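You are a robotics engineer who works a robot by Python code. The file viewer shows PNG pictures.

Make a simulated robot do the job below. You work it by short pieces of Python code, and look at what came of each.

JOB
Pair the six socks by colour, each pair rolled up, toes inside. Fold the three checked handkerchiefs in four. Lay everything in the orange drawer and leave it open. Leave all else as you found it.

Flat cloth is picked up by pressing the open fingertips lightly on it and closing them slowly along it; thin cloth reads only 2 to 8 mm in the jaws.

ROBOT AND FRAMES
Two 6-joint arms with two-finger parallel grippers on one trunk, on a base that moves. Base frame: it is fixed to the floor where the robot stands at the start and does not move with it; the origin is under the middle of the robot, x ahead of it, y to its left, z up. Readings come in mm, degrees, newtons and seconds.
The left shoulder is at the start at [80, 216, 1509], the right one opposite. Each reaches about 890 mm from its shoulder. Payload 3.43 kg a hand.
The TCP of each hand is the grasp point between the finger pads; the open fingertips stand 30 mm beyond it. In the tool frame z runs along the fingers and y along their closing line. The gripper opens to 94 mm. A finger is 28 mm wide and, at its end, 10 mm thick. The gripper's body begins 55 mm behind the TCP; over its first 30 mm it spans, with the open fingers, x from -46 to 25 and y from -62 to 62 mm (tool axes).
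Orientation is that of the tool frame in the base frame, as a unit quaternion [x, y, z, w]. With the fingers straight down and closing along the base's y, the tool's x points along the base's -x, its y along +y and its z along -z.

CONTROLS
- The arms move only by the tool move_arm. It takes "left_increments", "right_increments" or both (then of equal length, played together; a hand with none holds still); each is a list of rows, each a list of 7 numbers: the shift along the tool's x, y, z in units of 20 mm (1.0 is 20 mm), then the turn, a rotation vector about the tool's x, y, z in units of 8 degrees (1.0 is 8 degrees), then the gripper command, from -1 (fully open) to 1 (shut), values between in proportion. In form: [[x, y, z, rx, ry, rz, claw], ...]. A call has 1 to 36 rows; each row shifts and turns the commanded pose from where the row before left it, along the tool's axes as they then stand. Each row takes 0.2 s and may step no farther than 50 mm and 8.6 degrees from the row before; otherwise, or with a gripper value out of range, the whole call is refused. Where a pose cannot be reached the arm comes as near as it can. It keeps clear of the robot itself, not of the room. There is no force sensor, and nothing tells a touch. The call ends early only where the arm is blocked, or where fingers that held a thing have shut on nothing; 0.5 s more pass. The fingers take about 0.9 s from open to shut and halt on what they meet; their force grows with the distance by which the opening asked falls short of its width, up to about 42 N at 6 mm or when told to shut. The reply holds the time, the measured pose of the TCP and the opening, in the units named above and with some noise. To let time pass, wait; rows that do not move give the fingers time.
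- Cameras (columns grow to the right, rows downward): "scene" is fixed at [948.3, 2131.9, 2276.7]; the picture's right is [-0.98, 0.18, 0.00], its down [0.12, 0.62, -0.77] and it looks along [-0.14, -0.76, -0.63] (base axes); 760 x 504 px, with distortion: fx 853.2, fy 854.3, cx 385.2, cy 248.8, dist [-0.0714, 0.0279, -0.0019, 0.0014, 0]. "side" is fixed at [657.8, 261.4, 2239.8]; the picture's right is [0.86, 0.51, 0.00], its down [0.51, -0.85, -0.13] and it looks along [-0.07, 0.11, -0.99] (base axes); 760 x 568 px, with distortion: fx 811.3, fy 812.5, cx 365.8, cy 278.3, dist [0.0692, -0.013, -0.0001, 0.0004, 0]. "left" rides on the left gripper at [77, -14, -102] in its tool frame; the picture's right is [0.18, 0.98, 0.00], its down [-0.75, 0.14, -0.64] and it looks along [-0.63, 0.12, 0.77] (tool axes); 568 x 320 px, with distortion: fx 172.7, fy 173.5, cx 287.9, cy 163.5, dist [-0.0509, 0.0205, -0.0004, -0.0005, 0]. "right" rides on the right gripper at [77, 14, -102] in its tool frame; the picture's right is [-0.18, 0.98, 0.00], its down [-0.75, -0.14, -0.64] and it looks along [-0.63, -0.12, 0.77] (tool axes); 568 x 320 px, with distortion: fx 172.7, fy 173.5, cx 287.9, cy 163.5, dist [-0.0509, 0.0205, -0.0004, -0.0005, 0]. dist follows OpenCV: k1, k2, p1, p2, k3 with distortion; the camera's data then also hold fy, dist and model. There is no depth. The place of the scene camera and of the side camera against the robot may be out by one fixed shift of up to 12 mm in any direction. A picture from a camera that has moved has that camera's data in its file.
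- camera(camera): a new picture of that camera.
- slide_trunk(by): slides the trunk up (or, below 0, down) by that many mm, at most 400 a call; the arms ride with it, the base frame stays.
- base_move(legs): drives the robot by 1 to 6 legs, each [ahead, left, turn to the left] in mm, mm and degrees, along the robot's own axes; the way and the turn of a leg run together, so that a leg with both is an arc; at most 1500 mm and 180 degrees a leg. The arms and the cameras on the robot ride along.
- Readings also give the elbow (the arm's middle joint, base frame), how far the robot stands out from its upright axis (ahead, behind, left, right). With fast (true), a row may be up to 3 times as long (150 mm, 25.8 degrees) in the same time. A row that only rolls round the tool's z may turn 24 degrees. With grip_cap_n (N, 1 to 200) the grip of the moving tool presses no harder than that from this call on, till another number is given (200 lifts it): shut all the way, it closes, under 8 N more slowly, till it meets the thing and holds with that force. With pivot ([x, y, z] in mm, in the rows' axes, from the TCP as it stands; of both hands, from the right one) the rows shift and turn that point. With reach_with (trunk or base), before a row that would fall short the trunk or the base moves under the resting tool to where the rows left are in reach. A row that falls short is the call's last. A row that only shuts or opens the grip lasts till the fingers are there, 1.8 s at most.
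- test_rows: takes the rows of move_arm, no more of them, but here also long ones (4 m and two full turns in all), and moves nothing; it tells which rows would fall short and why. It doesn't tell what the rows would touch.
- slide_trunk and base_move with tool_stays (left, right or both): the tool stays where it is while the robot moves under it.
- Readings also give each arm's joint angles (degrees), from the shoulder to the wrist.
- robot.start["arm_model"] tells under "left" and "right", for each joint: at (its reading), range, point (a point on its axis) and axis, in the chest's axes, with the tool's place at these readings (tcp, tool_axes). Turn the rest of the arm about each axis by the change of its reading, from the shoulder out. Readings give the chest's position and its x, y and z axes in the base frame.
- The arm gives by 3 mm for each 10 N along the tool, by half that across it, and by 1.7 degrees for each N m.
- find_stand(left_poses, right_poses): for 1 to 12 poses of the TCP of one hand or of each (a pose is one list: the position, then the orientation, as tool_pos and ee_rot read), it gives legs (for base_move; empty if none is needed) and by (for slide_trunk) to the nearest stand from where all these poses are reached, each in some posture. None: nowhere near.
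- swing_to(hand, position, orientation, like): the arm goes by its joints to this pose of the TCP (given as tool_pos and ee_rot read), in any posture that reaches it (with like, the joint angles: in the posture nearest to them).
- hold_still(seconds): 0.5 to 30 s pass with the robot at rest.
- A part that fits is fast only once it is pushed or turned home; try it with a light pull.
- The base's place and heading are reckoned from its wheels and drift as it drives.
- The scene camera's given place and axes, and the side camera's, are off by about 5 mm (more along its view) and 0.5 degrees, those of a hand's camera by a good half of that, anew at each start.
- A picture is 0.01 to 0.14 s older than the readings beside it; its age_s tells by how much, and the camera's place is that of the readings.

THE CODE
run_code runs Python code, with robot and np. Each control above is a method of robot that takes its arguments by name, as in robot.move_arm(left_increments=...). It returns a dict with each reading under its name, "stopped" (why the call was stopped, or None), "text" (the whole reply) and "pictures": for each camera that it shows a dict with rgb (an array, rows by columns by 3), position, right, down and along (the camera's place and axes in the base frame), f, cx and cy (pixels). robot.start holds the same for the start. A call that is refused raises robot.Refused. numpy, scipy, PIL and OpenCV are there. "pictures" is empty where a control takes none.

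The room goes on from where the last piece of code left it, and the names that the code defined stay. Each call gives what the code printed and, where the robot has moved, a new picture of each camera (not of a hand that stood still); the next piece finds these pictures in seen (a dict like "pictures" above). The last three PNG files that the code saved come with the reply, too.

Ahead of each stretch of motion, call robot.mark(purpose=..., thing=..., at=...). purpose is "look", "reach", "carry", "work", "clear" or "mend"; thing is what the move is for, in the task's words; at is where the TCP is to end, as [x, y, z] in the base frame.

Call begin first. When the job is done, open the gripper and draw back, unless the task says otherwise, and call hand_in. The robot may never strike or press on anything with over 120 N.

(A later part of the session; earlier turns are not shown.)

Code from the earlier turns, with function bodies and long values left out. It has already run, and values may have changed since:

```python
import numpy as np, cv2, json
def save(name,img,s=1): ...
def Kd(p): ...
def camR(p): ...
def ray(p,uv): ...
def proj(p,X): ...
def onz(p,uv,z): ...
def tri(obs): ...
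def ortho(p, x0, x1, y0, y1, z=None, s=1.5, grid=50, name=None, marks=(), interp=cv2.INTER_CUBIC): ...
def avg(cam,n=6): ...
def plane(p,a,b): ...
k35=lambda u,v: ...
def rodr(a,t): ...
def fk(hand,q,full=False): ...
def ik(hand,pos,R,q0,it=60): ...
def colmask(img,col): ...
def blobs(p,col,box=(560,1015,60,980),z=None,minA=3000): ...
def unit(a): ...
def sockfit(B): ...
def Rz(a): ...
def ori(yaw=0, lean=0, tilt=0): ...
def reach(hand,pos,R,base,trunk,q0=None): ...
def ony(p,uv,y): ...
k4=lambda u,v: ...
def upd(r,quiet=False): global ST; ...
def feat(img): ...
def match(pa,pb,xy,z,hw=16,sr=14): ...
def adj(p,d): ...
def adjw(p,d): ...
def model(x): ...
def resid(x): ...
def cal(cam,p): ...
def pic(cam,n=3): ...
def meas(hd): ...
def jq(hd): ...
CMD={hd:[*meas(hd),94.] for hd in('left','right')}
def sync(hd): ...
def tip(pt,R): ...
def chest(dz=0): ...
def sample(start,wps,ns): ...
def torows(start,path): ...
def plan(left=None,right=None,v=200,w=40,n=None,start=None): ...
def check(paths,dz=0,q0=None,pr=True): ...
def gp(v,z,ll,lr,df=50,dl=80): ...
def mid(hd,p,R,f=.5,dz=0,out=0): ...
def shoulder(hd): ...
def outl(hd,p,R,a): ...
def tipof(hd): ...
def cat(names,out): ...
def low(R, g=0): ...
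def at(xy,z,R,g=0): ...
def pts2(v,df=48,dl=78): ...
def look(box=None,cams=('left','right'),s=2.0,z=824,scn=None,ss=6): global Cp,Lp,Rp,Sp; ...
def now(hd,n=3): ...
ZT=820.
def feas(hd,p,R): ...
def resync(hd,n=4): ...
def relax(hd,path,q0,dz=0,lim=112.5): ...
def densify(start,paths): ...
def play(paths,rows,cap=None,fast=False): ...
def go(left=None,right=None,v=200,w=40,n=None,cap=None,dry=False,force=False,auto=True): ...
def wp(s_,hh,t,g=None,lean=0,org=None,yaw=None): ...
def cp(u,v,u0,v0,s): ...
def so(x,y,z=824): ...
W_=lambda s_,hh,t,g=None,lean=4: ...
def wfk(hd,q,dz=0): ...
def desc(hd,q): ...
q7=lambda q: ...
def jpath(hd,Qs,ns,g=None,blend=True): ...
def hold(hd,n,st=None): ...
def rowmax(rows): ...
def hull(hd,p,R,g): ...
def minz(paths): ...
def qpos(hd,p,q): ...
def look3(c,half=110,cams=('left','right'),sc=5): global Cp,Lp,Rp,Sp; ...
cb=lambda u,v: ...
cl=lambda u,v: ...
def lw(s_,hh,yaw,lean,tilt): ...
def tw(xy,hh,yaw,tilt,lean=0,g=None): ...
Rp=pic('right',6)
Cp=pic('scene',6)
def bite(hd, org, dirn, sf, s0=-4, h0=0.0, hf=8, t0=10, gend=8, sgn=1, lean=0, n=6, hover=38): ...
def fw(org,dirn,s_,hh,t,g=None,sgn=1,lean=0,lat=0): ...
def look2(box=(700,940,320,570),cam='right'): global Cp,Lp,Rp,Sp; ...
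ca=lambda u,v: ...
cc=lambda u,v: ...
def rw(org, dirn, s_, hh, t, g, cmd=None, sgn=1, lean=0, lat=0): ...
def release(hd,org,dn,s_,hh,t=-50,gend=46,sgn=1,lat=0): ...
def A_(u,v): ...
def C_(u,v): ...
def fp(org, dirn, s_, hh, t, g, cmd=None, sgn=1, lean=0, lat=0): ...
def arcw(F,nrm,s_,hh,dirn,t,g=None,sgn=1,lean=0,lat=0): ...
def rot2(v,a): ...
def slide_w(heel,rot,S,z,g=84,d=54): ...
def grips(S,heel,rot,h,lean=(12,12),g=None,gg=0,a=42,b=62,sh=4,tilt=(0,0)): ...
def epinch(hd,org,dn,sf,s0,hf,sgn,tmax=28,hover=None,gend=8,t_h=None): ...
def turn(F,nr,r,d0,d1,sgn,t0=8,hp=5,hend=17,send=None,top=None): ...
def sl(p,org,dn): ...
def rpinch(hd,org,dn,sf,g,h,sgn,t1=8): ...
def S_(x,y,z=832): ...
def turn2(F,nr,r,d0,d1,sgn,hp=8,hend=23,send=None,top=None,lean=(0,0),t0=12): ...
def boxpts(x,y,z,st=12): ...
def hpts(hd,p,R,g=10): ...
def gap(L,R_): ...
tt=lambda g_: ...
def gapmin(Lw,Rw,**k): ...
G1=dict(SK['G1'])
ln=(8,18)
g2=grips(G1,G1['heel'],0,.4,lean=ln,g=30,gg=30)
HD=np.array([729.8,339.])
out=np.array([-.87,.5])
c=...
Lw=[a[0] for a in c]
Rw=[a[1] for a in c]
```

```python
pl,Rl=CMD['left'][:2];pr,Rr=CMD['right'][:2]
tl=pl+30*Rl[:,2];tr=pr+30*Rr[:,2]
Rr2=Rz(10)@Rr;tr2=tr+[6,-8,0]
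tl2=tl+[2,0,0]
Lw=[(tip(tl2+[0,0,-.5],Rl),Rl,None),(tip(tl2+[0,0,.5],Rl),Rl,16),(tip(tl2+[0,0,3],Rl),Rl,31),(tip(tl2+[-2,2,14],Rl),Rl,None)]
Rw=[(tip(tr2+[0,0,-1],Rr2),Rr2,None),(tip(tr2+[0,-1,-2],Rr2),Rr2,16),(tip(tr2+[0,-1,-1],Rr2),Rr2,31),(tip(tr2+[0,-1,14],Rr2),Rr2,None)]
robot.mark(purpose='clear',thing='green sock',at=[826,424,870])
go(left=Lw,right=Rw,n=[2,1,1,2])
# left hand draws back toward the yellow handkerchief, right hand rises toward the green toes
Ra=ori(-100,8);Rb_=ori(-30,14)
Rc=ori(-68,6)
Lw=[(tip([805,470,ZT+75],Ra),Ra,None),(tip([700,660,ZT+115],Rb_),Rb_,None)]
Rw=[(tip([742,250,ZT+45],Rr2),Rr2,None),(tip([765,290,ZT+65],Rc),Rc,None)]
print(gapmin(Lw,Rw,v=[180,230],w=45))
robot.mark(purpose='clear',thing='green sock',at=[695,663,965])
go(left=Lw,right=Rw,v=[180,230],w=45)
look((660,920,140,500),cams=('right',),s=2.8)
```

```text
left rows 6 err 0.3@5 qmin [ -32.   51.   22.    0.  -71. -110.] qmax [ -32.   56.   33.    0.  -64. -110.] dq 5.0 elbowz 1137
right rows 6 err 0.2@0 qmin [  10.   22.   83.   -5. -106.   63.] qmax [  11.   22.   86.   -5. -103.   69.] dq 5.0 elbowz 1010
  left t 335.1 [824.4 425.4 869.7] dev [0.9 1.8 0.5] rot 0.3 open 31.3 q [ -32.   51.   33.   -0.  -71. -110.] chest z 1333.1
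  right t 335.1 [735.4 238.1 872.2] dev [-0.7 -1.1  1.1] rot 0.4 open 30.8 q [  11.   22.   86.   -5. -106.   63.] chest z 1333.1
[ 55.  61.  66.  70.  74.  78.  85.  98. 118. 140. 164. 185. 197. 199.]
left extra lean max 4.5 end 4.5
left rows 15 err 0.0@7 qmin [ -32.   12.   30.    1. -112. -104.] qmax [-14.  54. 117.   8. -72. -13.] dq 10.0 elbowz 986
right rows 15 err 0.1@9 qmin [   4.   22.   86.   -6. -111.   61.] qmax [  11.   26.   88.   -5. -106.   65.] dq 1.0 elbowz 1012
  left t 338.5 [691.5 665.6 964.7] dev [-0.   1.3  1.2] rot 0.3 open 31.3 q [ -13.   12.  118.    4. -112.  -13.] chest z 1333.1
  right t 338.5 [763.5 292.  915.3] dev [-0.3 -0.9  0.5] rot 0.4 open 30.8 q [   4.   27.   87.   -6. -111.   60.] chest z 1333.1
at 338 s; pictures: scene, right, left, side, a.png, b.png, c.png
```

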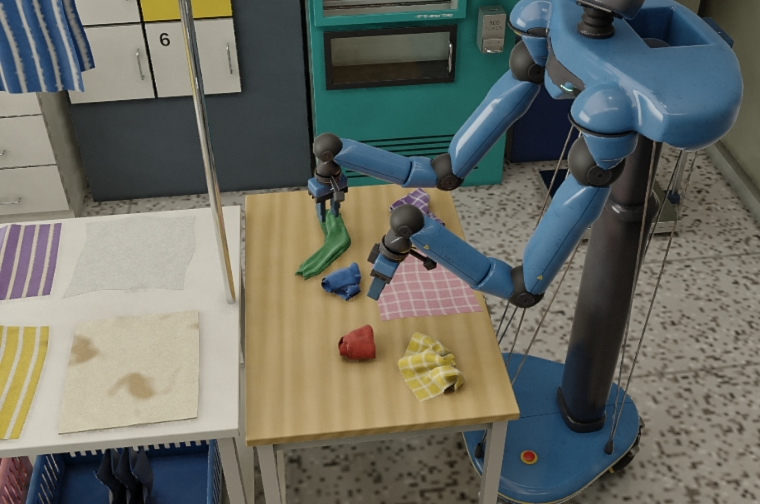

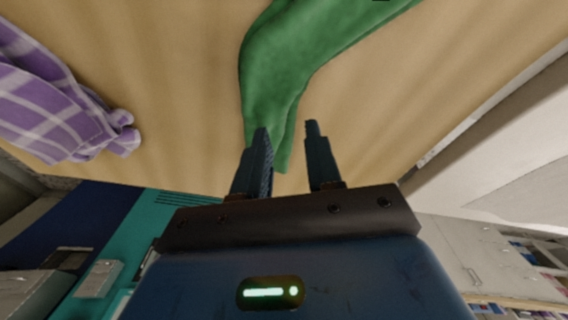

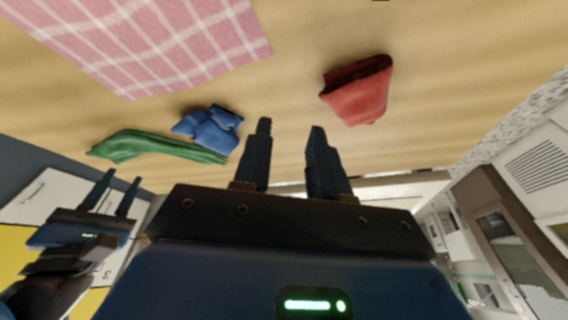

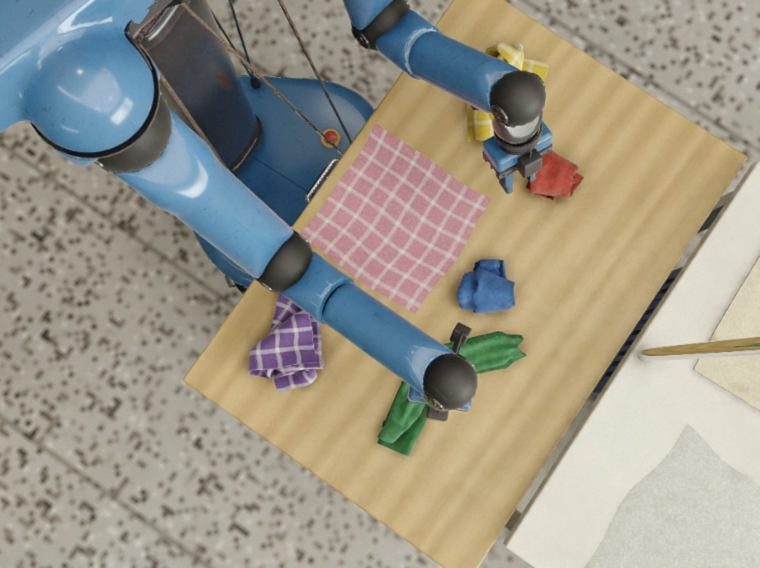

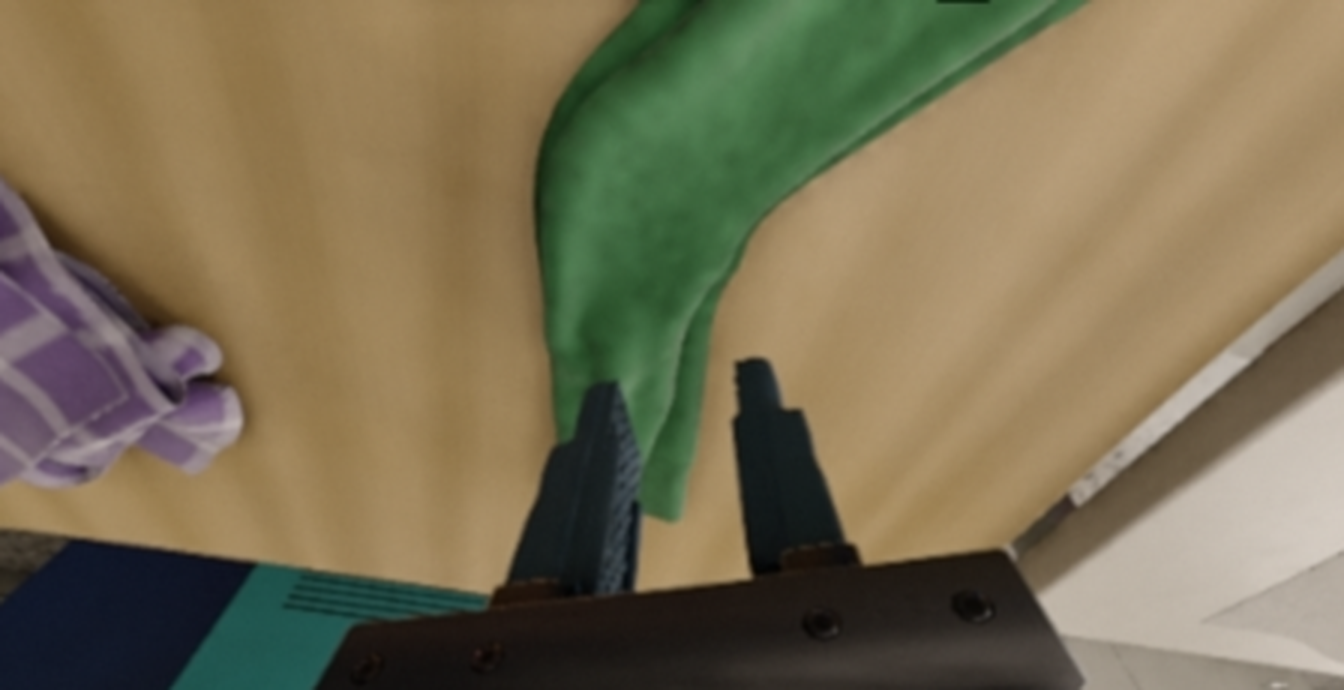

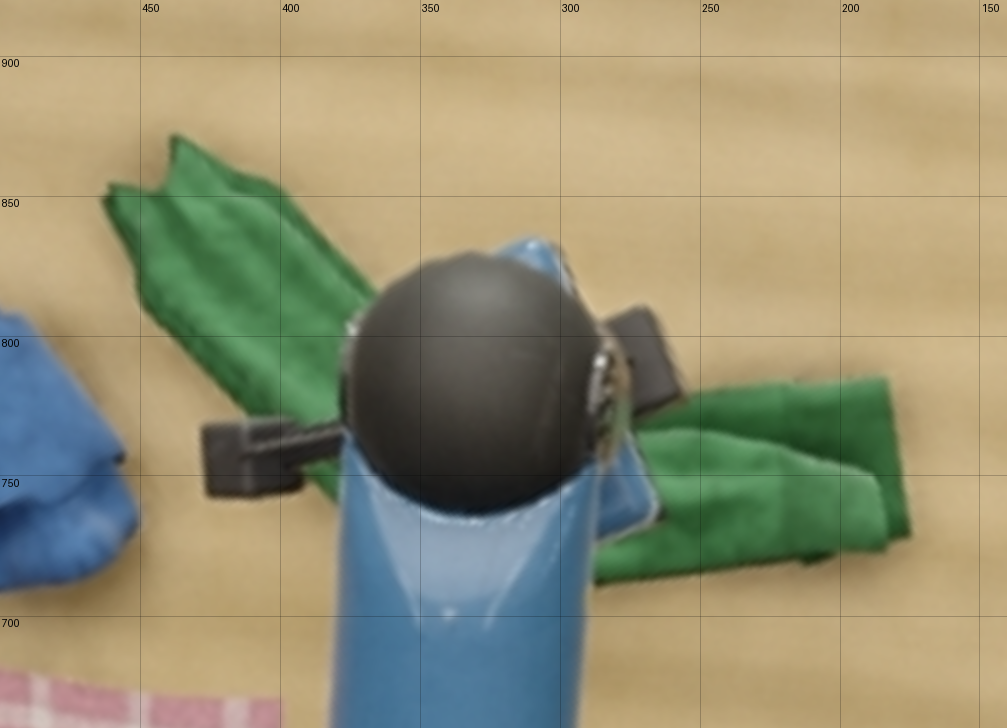

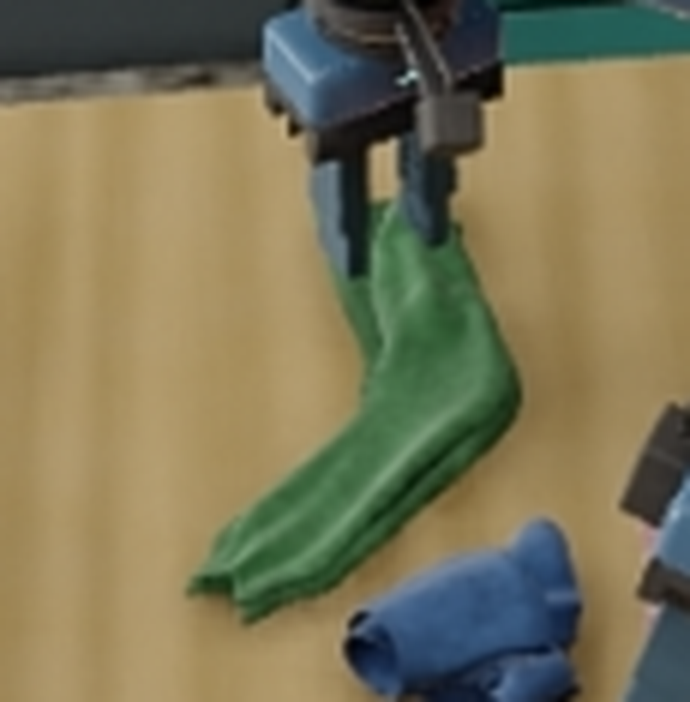

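```python
T=np.array([862,450.]);dn=-138
robot.mark(purpose='reach',thing='green pair of socks',at=[835,427,852])
go(right=[fp(T,dn,49,34,0,30,sgn=-1),fp(T,dn,48,2.6,0,30,sgn=-1)],v=[220,80])
rpinch('right',T,dn,48,30,2.6,-1)
look2((680,920,240,500),'right')
```

```text
right rows 7 err 0.0@3 qmin [  -8.   28.   51.   -5. -110.   55.] qmax [  3.  41.  85.  -0. -92.  58.] dq 9.0 elbowz 1029
  right t 340.4 [837.  426.9 854.7] dev [-0.5 -1.   2.1] rot 0.3 open 30.8 q [ -8.  41.  51.   0. -92.  55.] chest z 1333.2
right rows 4 err 0.2@2 qmin [ -9.  42.  42.  -4. -95.  55.] qmax [ -8.  46.  49.  -1. -93.  56.] dq 4.0 elbowz 1088
  right t 342.1 [830.2 420.8 854.8] dev [-0.3 -0.9  1.9] rot 0.1 open 4.2 q [ -9.  45.  44.  -5. -95.  56.] chest z 1333.1
at 342 s; pictures: scene, right, side, a.png, b.png, c.png
```

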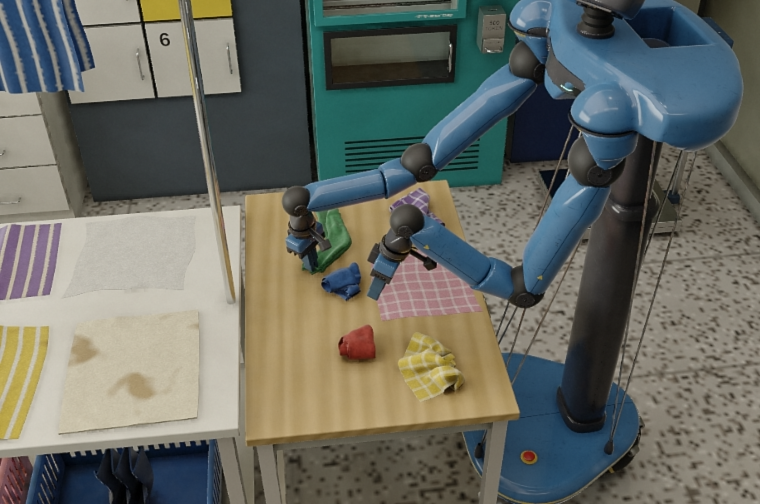

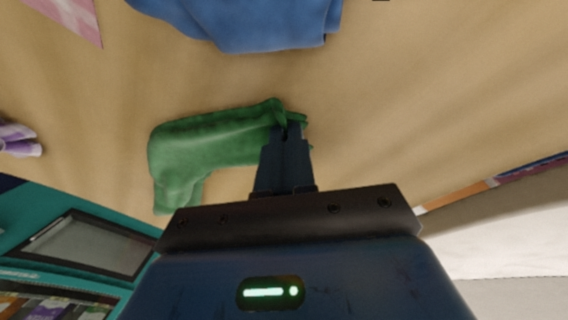

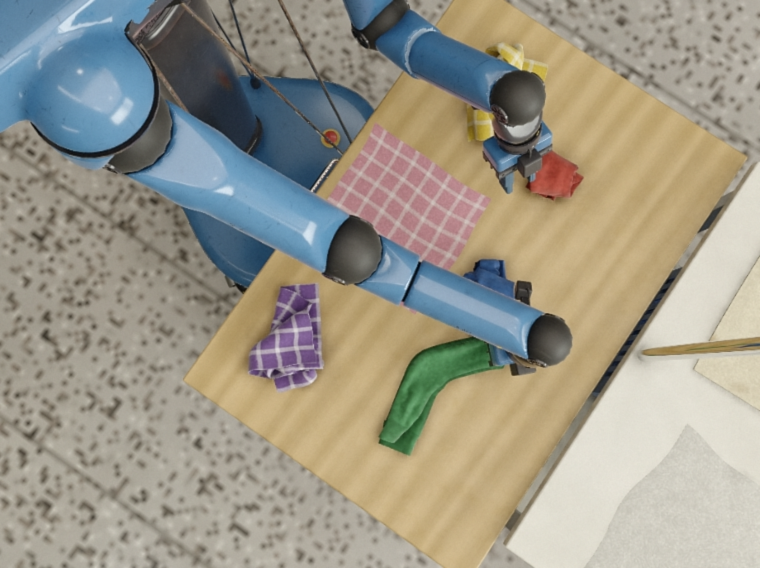

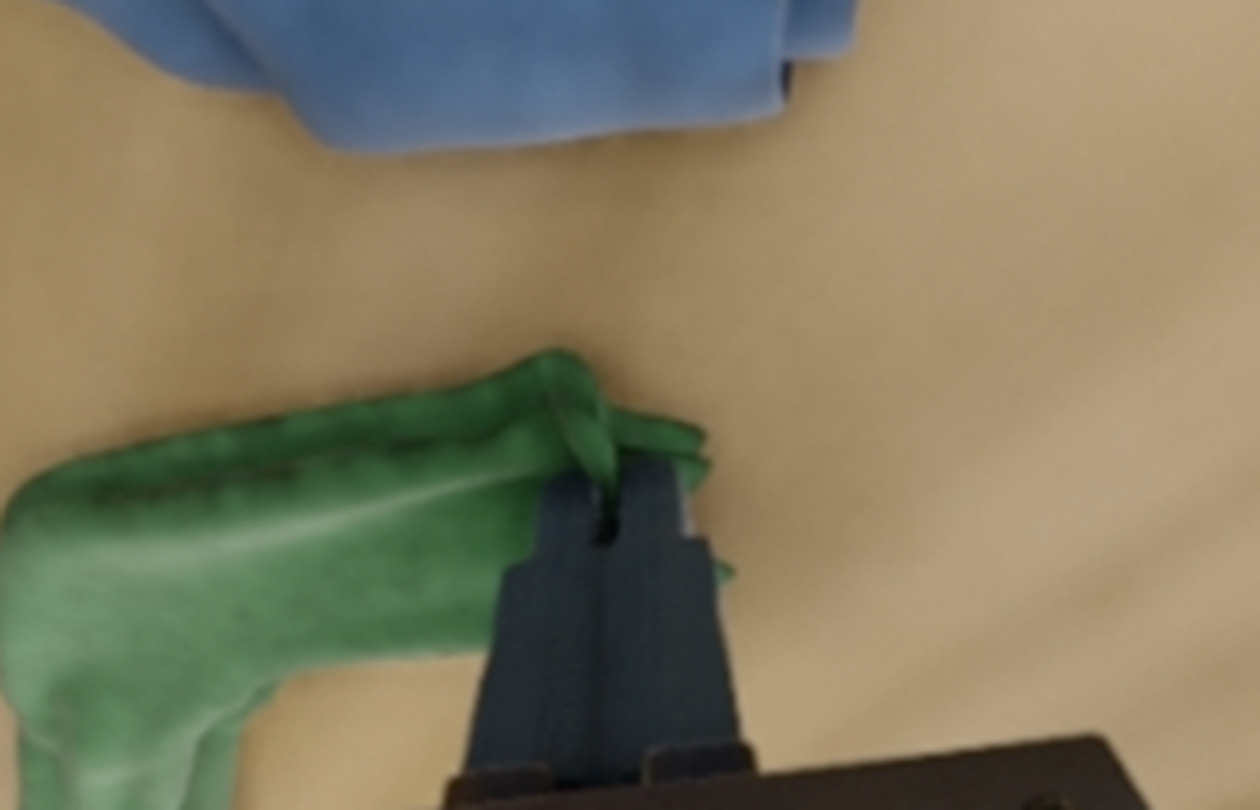

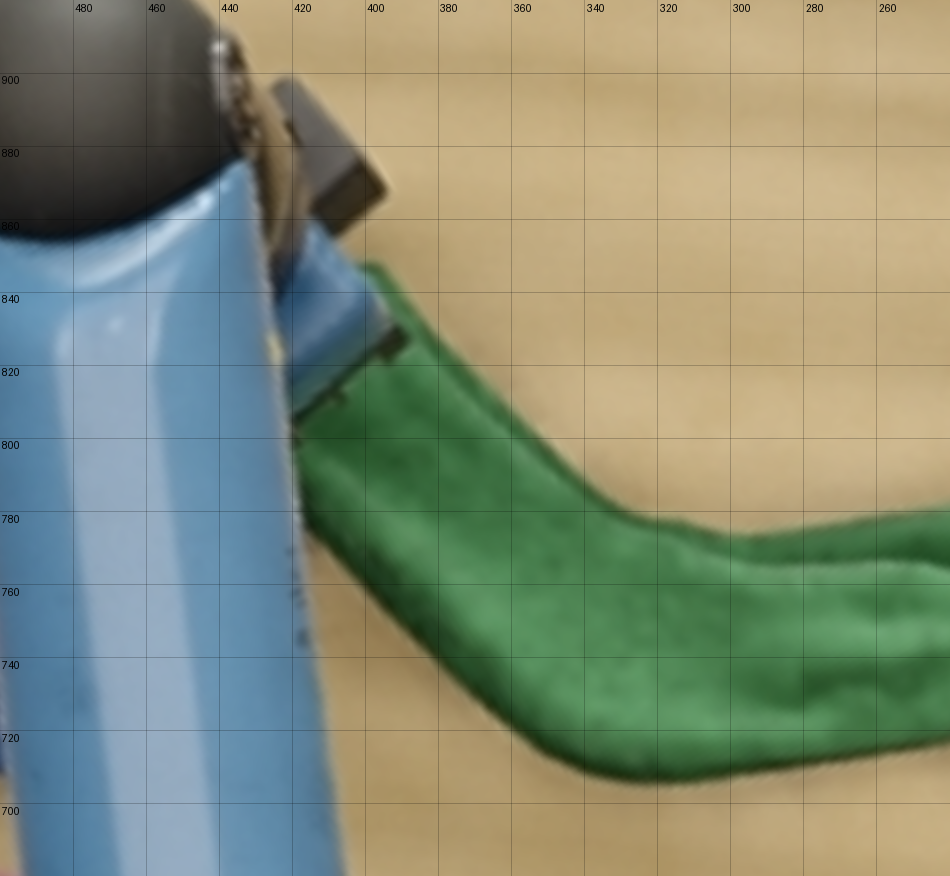

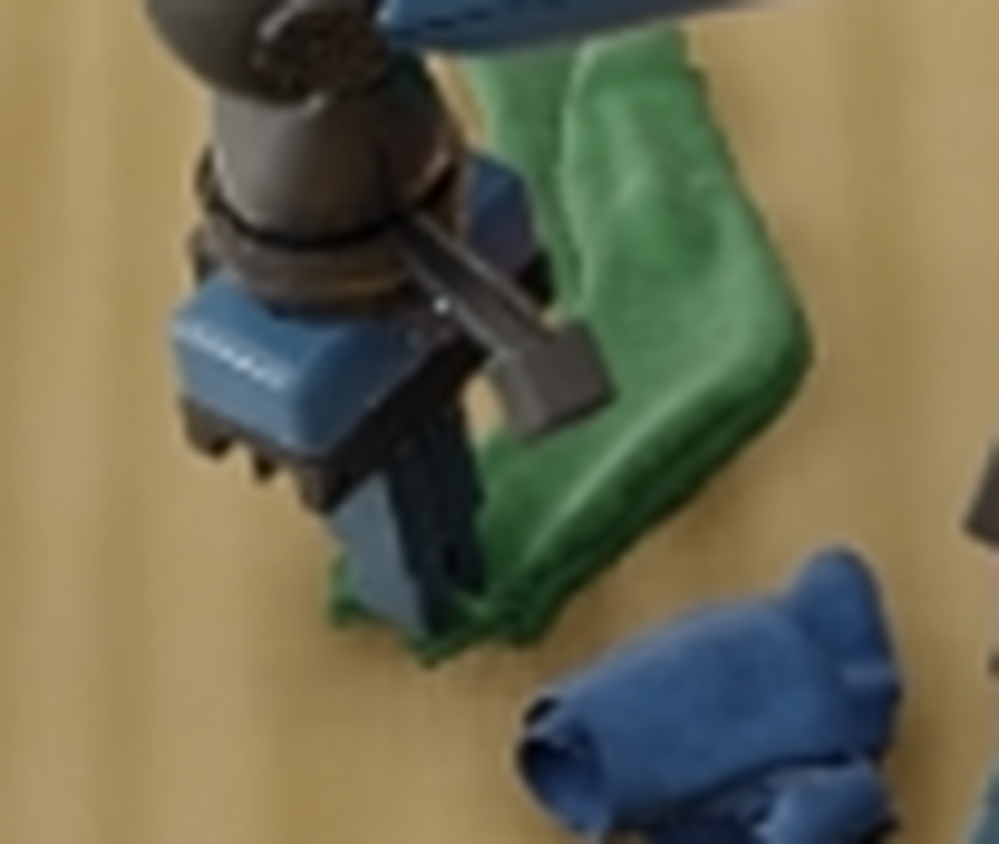

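```python
robot.mark(purpose='work',thing='green pair of socks',at=[745,300,857])
F=np.array([788.5,367.]);nr=-126
W=turn2(F,nr,65,-138,-114,-1,hp=4,hend=17,send=58,top=55,t0=12)
print([ (w[0]+30*w[1][:,2]).round() for w in W])
go(right=W[:2],n=[2,2])
look2((680,920,240,500),'right')
```

```text
[array([823., 414., 847.]), array([809., 395., 868.]), array([788., 367., 875.]), array([767., 338., 863.]), array([754., 320., 837.])]
right rows 4 err 0.3@2 qmin [  -9.   32.   46.   -5. -103.   44.] qmax [ -3.  45.  75.   4. -97.  55.] dq 15.0 elbowz 1045
  right t 343.4 [805.9 391.6 898.1] dev [-1.1 -1.3  0.4] rot 0.3 open 3.4 q [  -3.   32.   75.    3. -104.   44.] chest z 1333.1
at 343 s; pictures: scene, right, side, a.png, b.png, c.png
```

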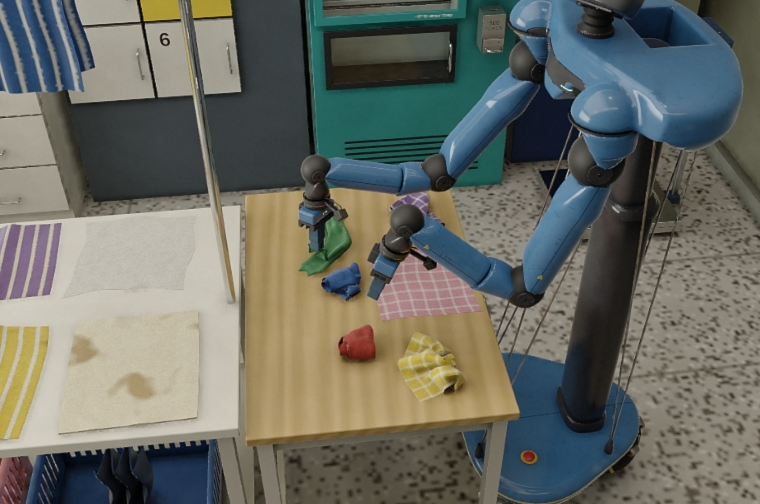

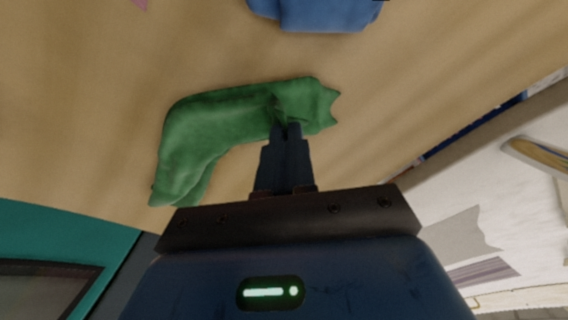

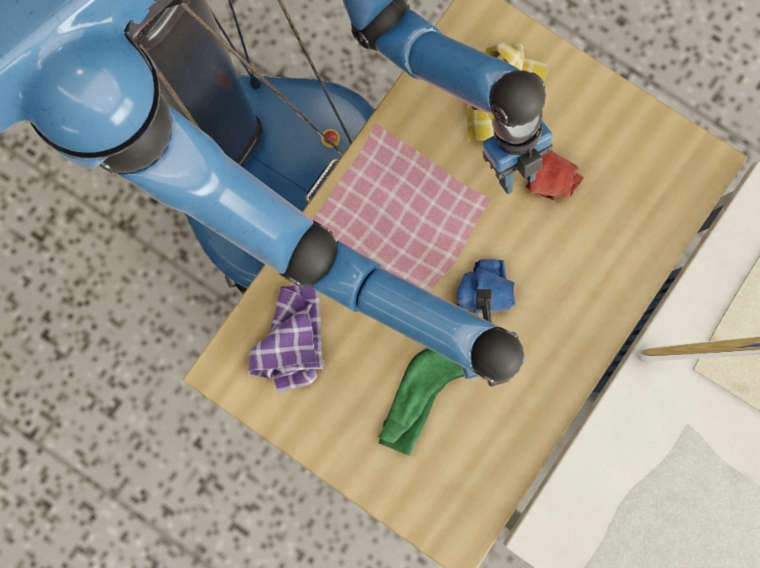

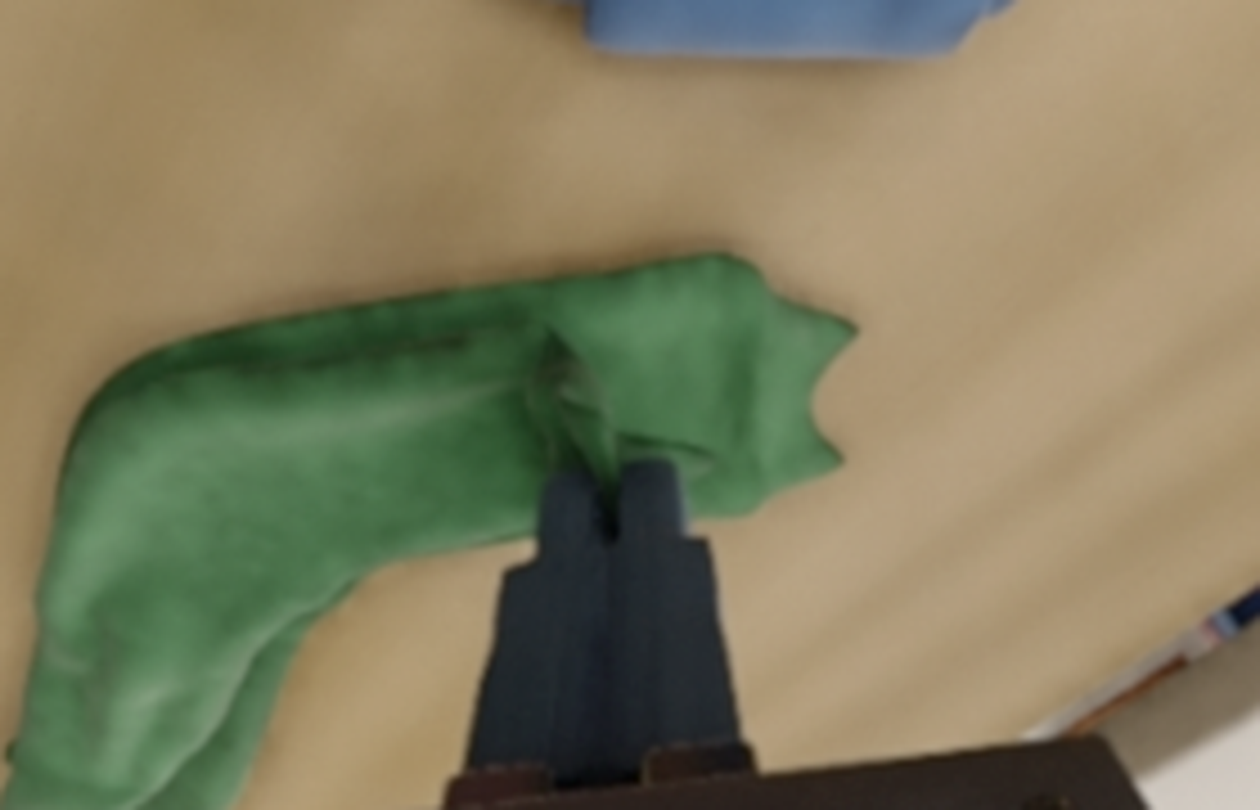

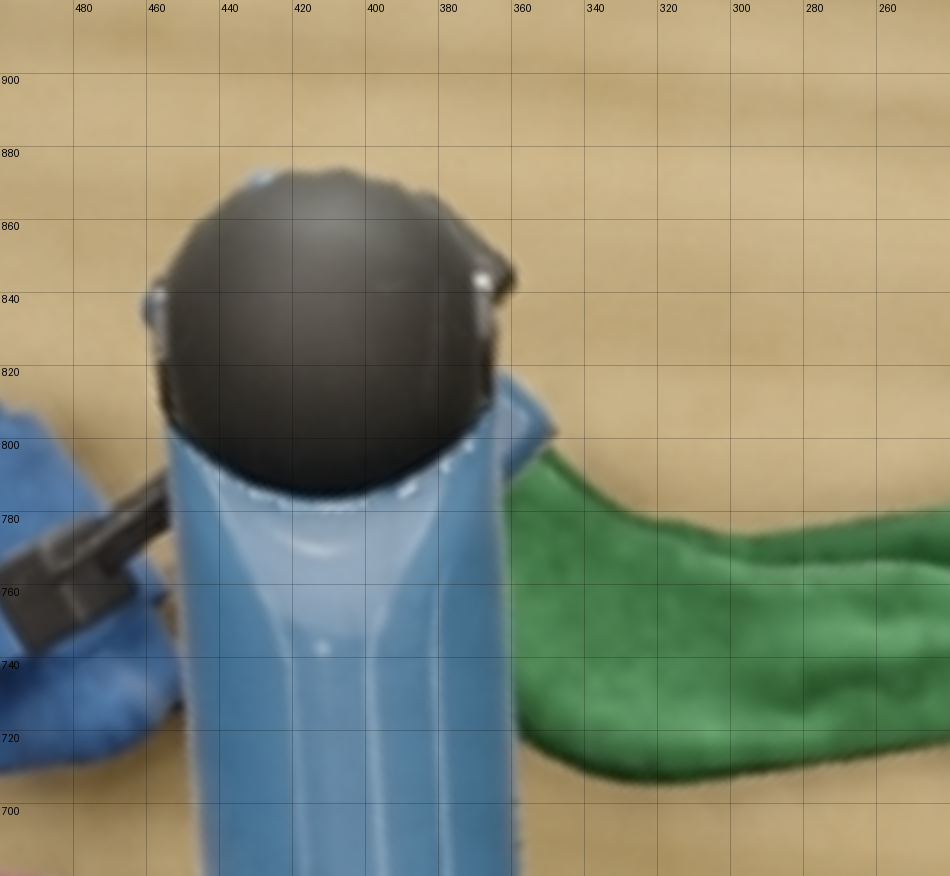

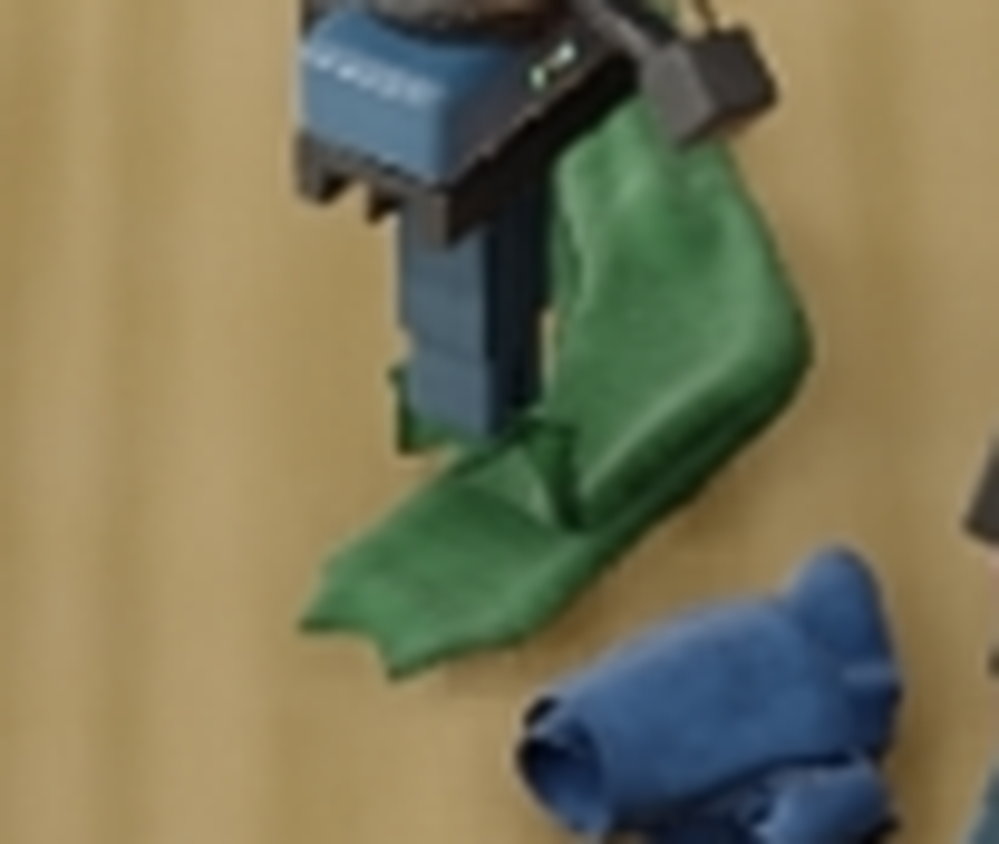

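```python
e1=onz(Rp,A_(858,328),823);e2=onz(Rp,A_(845,462),823);print(e1,e2,sl(e1,T,dn),sl(e2,T,dn))
for uv in [(720,255),(745,515),(810,400),(550,283),(540,535)]:print(sl(onz(Rp,A_(*uv),824),T,dn))
print([sl(onz(Cp,C_(*uv),823),T,dn) for uv in ((392,680),(300,628))])
```

```text
[839.5 449.2 823. ] [862.3 424.8 823. ] (17.2, -14.5) (16.7, 18.9)
(49.5, -32.7)
(42.4, 31.0)
(27.5, 1.2)
(86.1, -30.2)
(96.5, 31.0)
[(17.1, -15.5), (18.1, 18.3)]
at 343 s; pictures: none, as the robot has not moved
```

```python
robot.mark(purpose='mend',thing='green pair of socks',at=[824,414,852])
W=[fp(T,dn,54,27,2,3,0,-1,lat=1.5),fp(T,dn,48,9,4,3,0,-1,lat=1.5),rw(T,dn,41,8,8,13,14,-1,lat=1.5),rw(T,dn,35,8,12,27,28,-1,lat=1.5),rw(T,dn,33,6,7,38,None,-1,lat=1.5),rw(T,dn,33,2.2,0,38,None,-1,lat=1.5)]
go(right=W,n=[2,2,1,1,1,1])
look2((680,920,240,500),'right')
```

```text
right rows 8 err 0.3@6 qmin [ -10.   35.   35.   -7. -102.   49.] qmax [ -5.  50.  68.   1. -95.  57.] dq 12.0 elbowz 1057
  right t 345.8 [824.2 412.9 854.5] dev [-0.2 -1.2  2.3] rot 0.3 open 37.4 q [ -7.  38.  58.   0. -95.  54.] chest z 1333.1
at 346 s; pictures: scene, right, side, a.png, b.png, c.png
```

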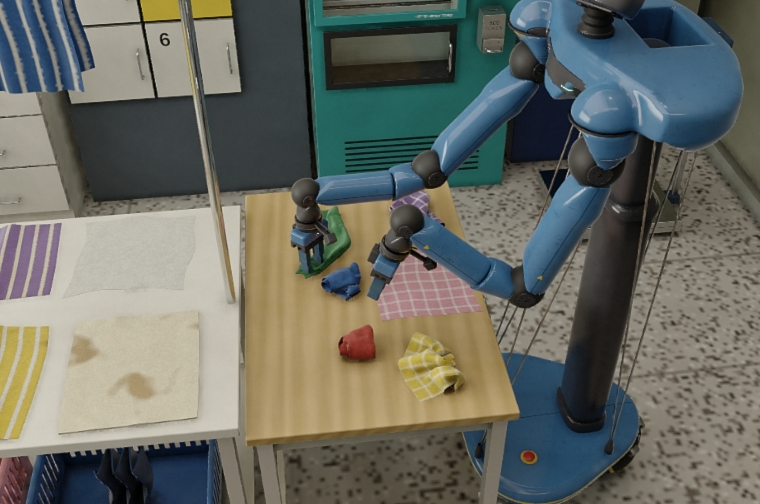

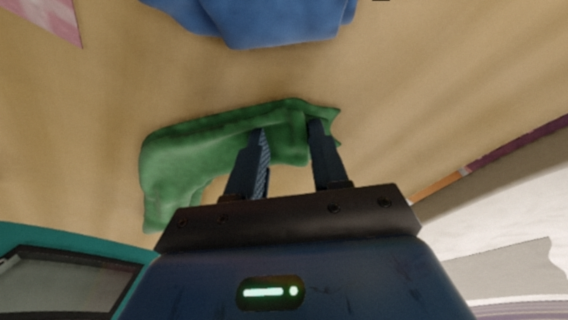

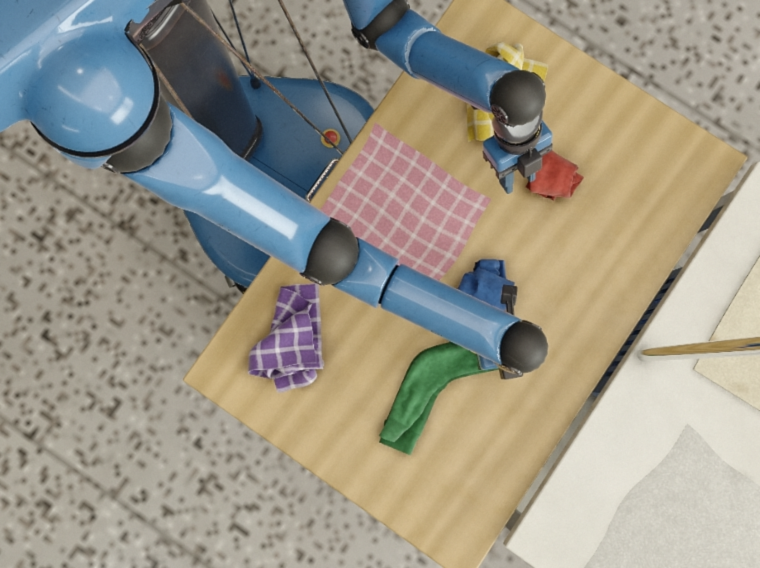

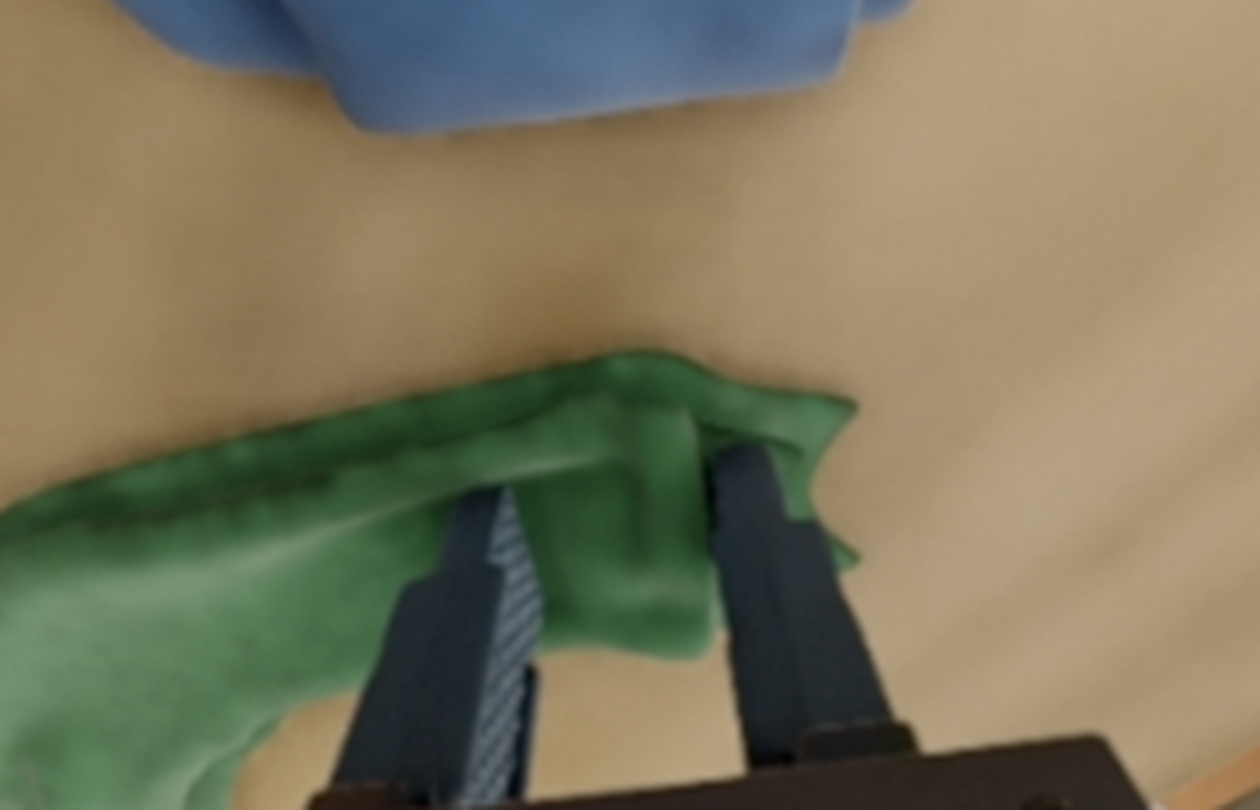

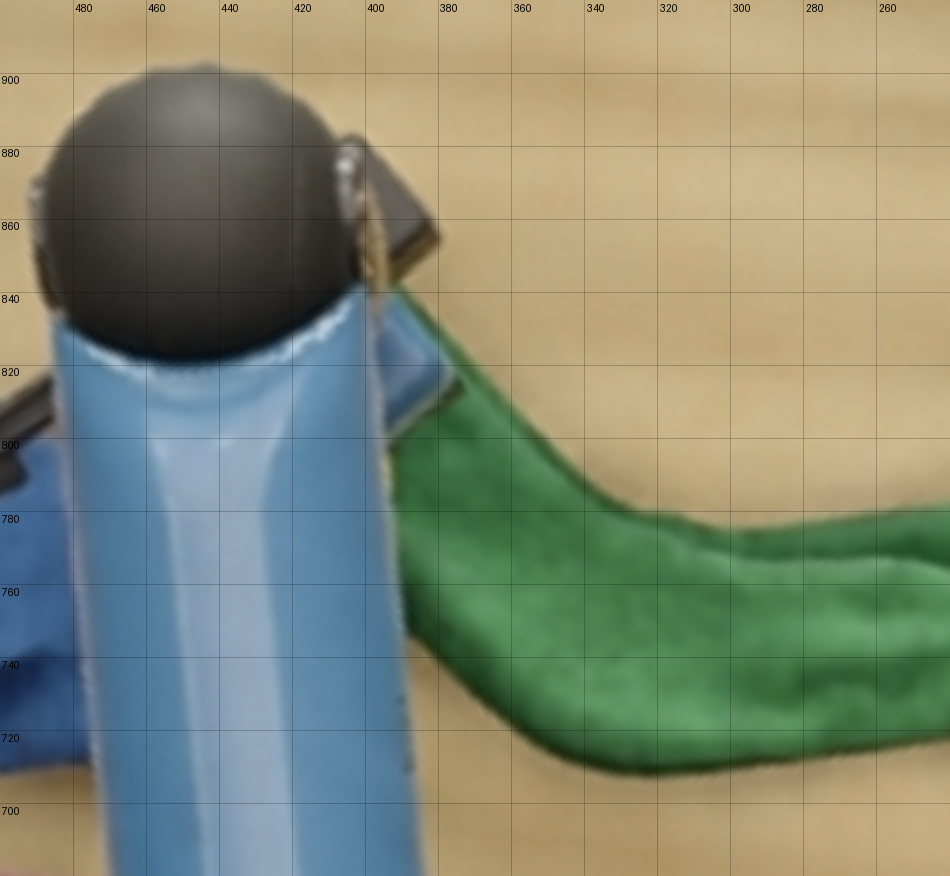

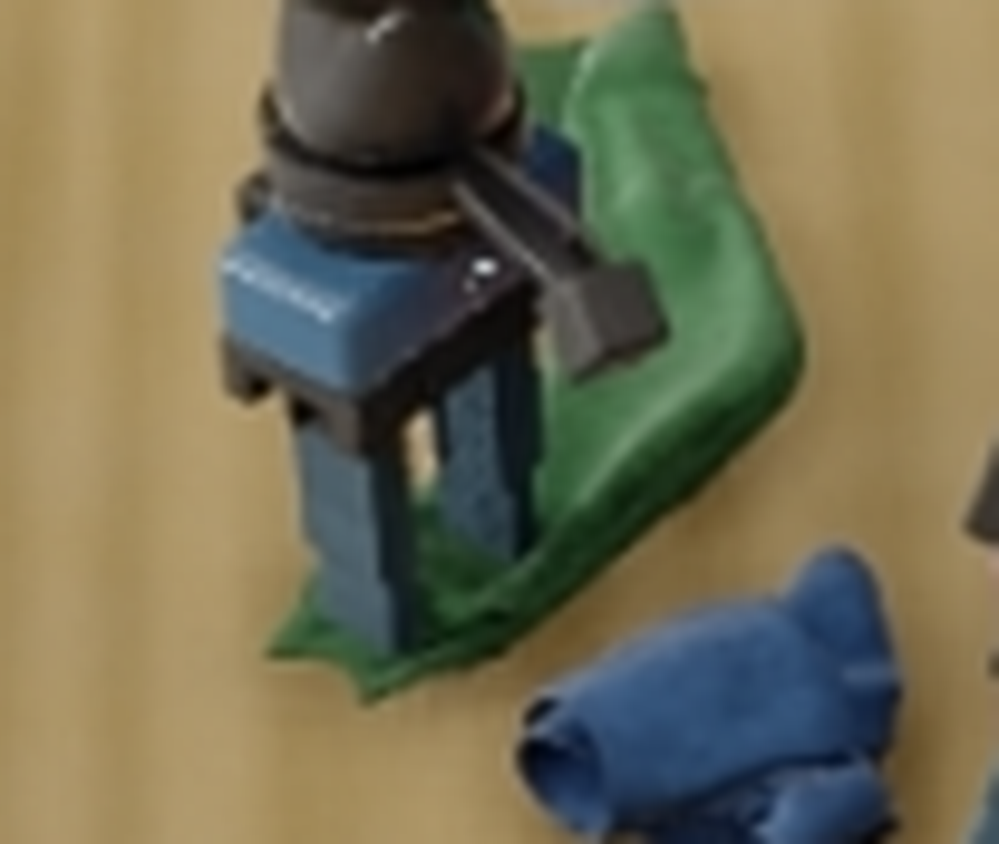

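```python
go(right=[rw(T,dn,33,3.5,8,41,None,-1,lat=1.5),rw(T,dn,33,3,7,47,None,-1,lat=1.5),rw(T,dn,33,2.2,0,47,None,-1,lat=1.5)],n=[1,1,1])
T2=T+1.5*unit(dn+90)
rpinch('right',T2,dn,80,47,2.2,-1)
look2((680,920,240,500),'right')
```

```text
right rows 3 err 0.2@1 qmin [ -9.  37.  46.  -5. -97.  53.] qmax [ -6.  44.  59.   0. -95.  55.] dq 10.0 elbowz 1065
  right t 346.8 [820.1 409.9 854.5] dev [-0.9 -1.2  2.3] rot 0.2 open 47.4 q [ -6.  36.  59.   0. -96.  53.] chest z 1333.1
right rows 4 err 0.3@3 qmin [  -7.   37.   55.   -5. -100.   53.] qmax [ -7.  39.  58.  -1. -97.  53.] dq 3.0 elbowz 1066
  right t 348.3 [807.5 398.4 855.1] dev [-0.3 -0.7  2.6] rot 0.3 open 8.8 q [  -7.   39.   55.   -5. -100.   53.] chest z 1333.1
at 348 s; pictures: scene, right, side, a.png, b.png, c.png
```

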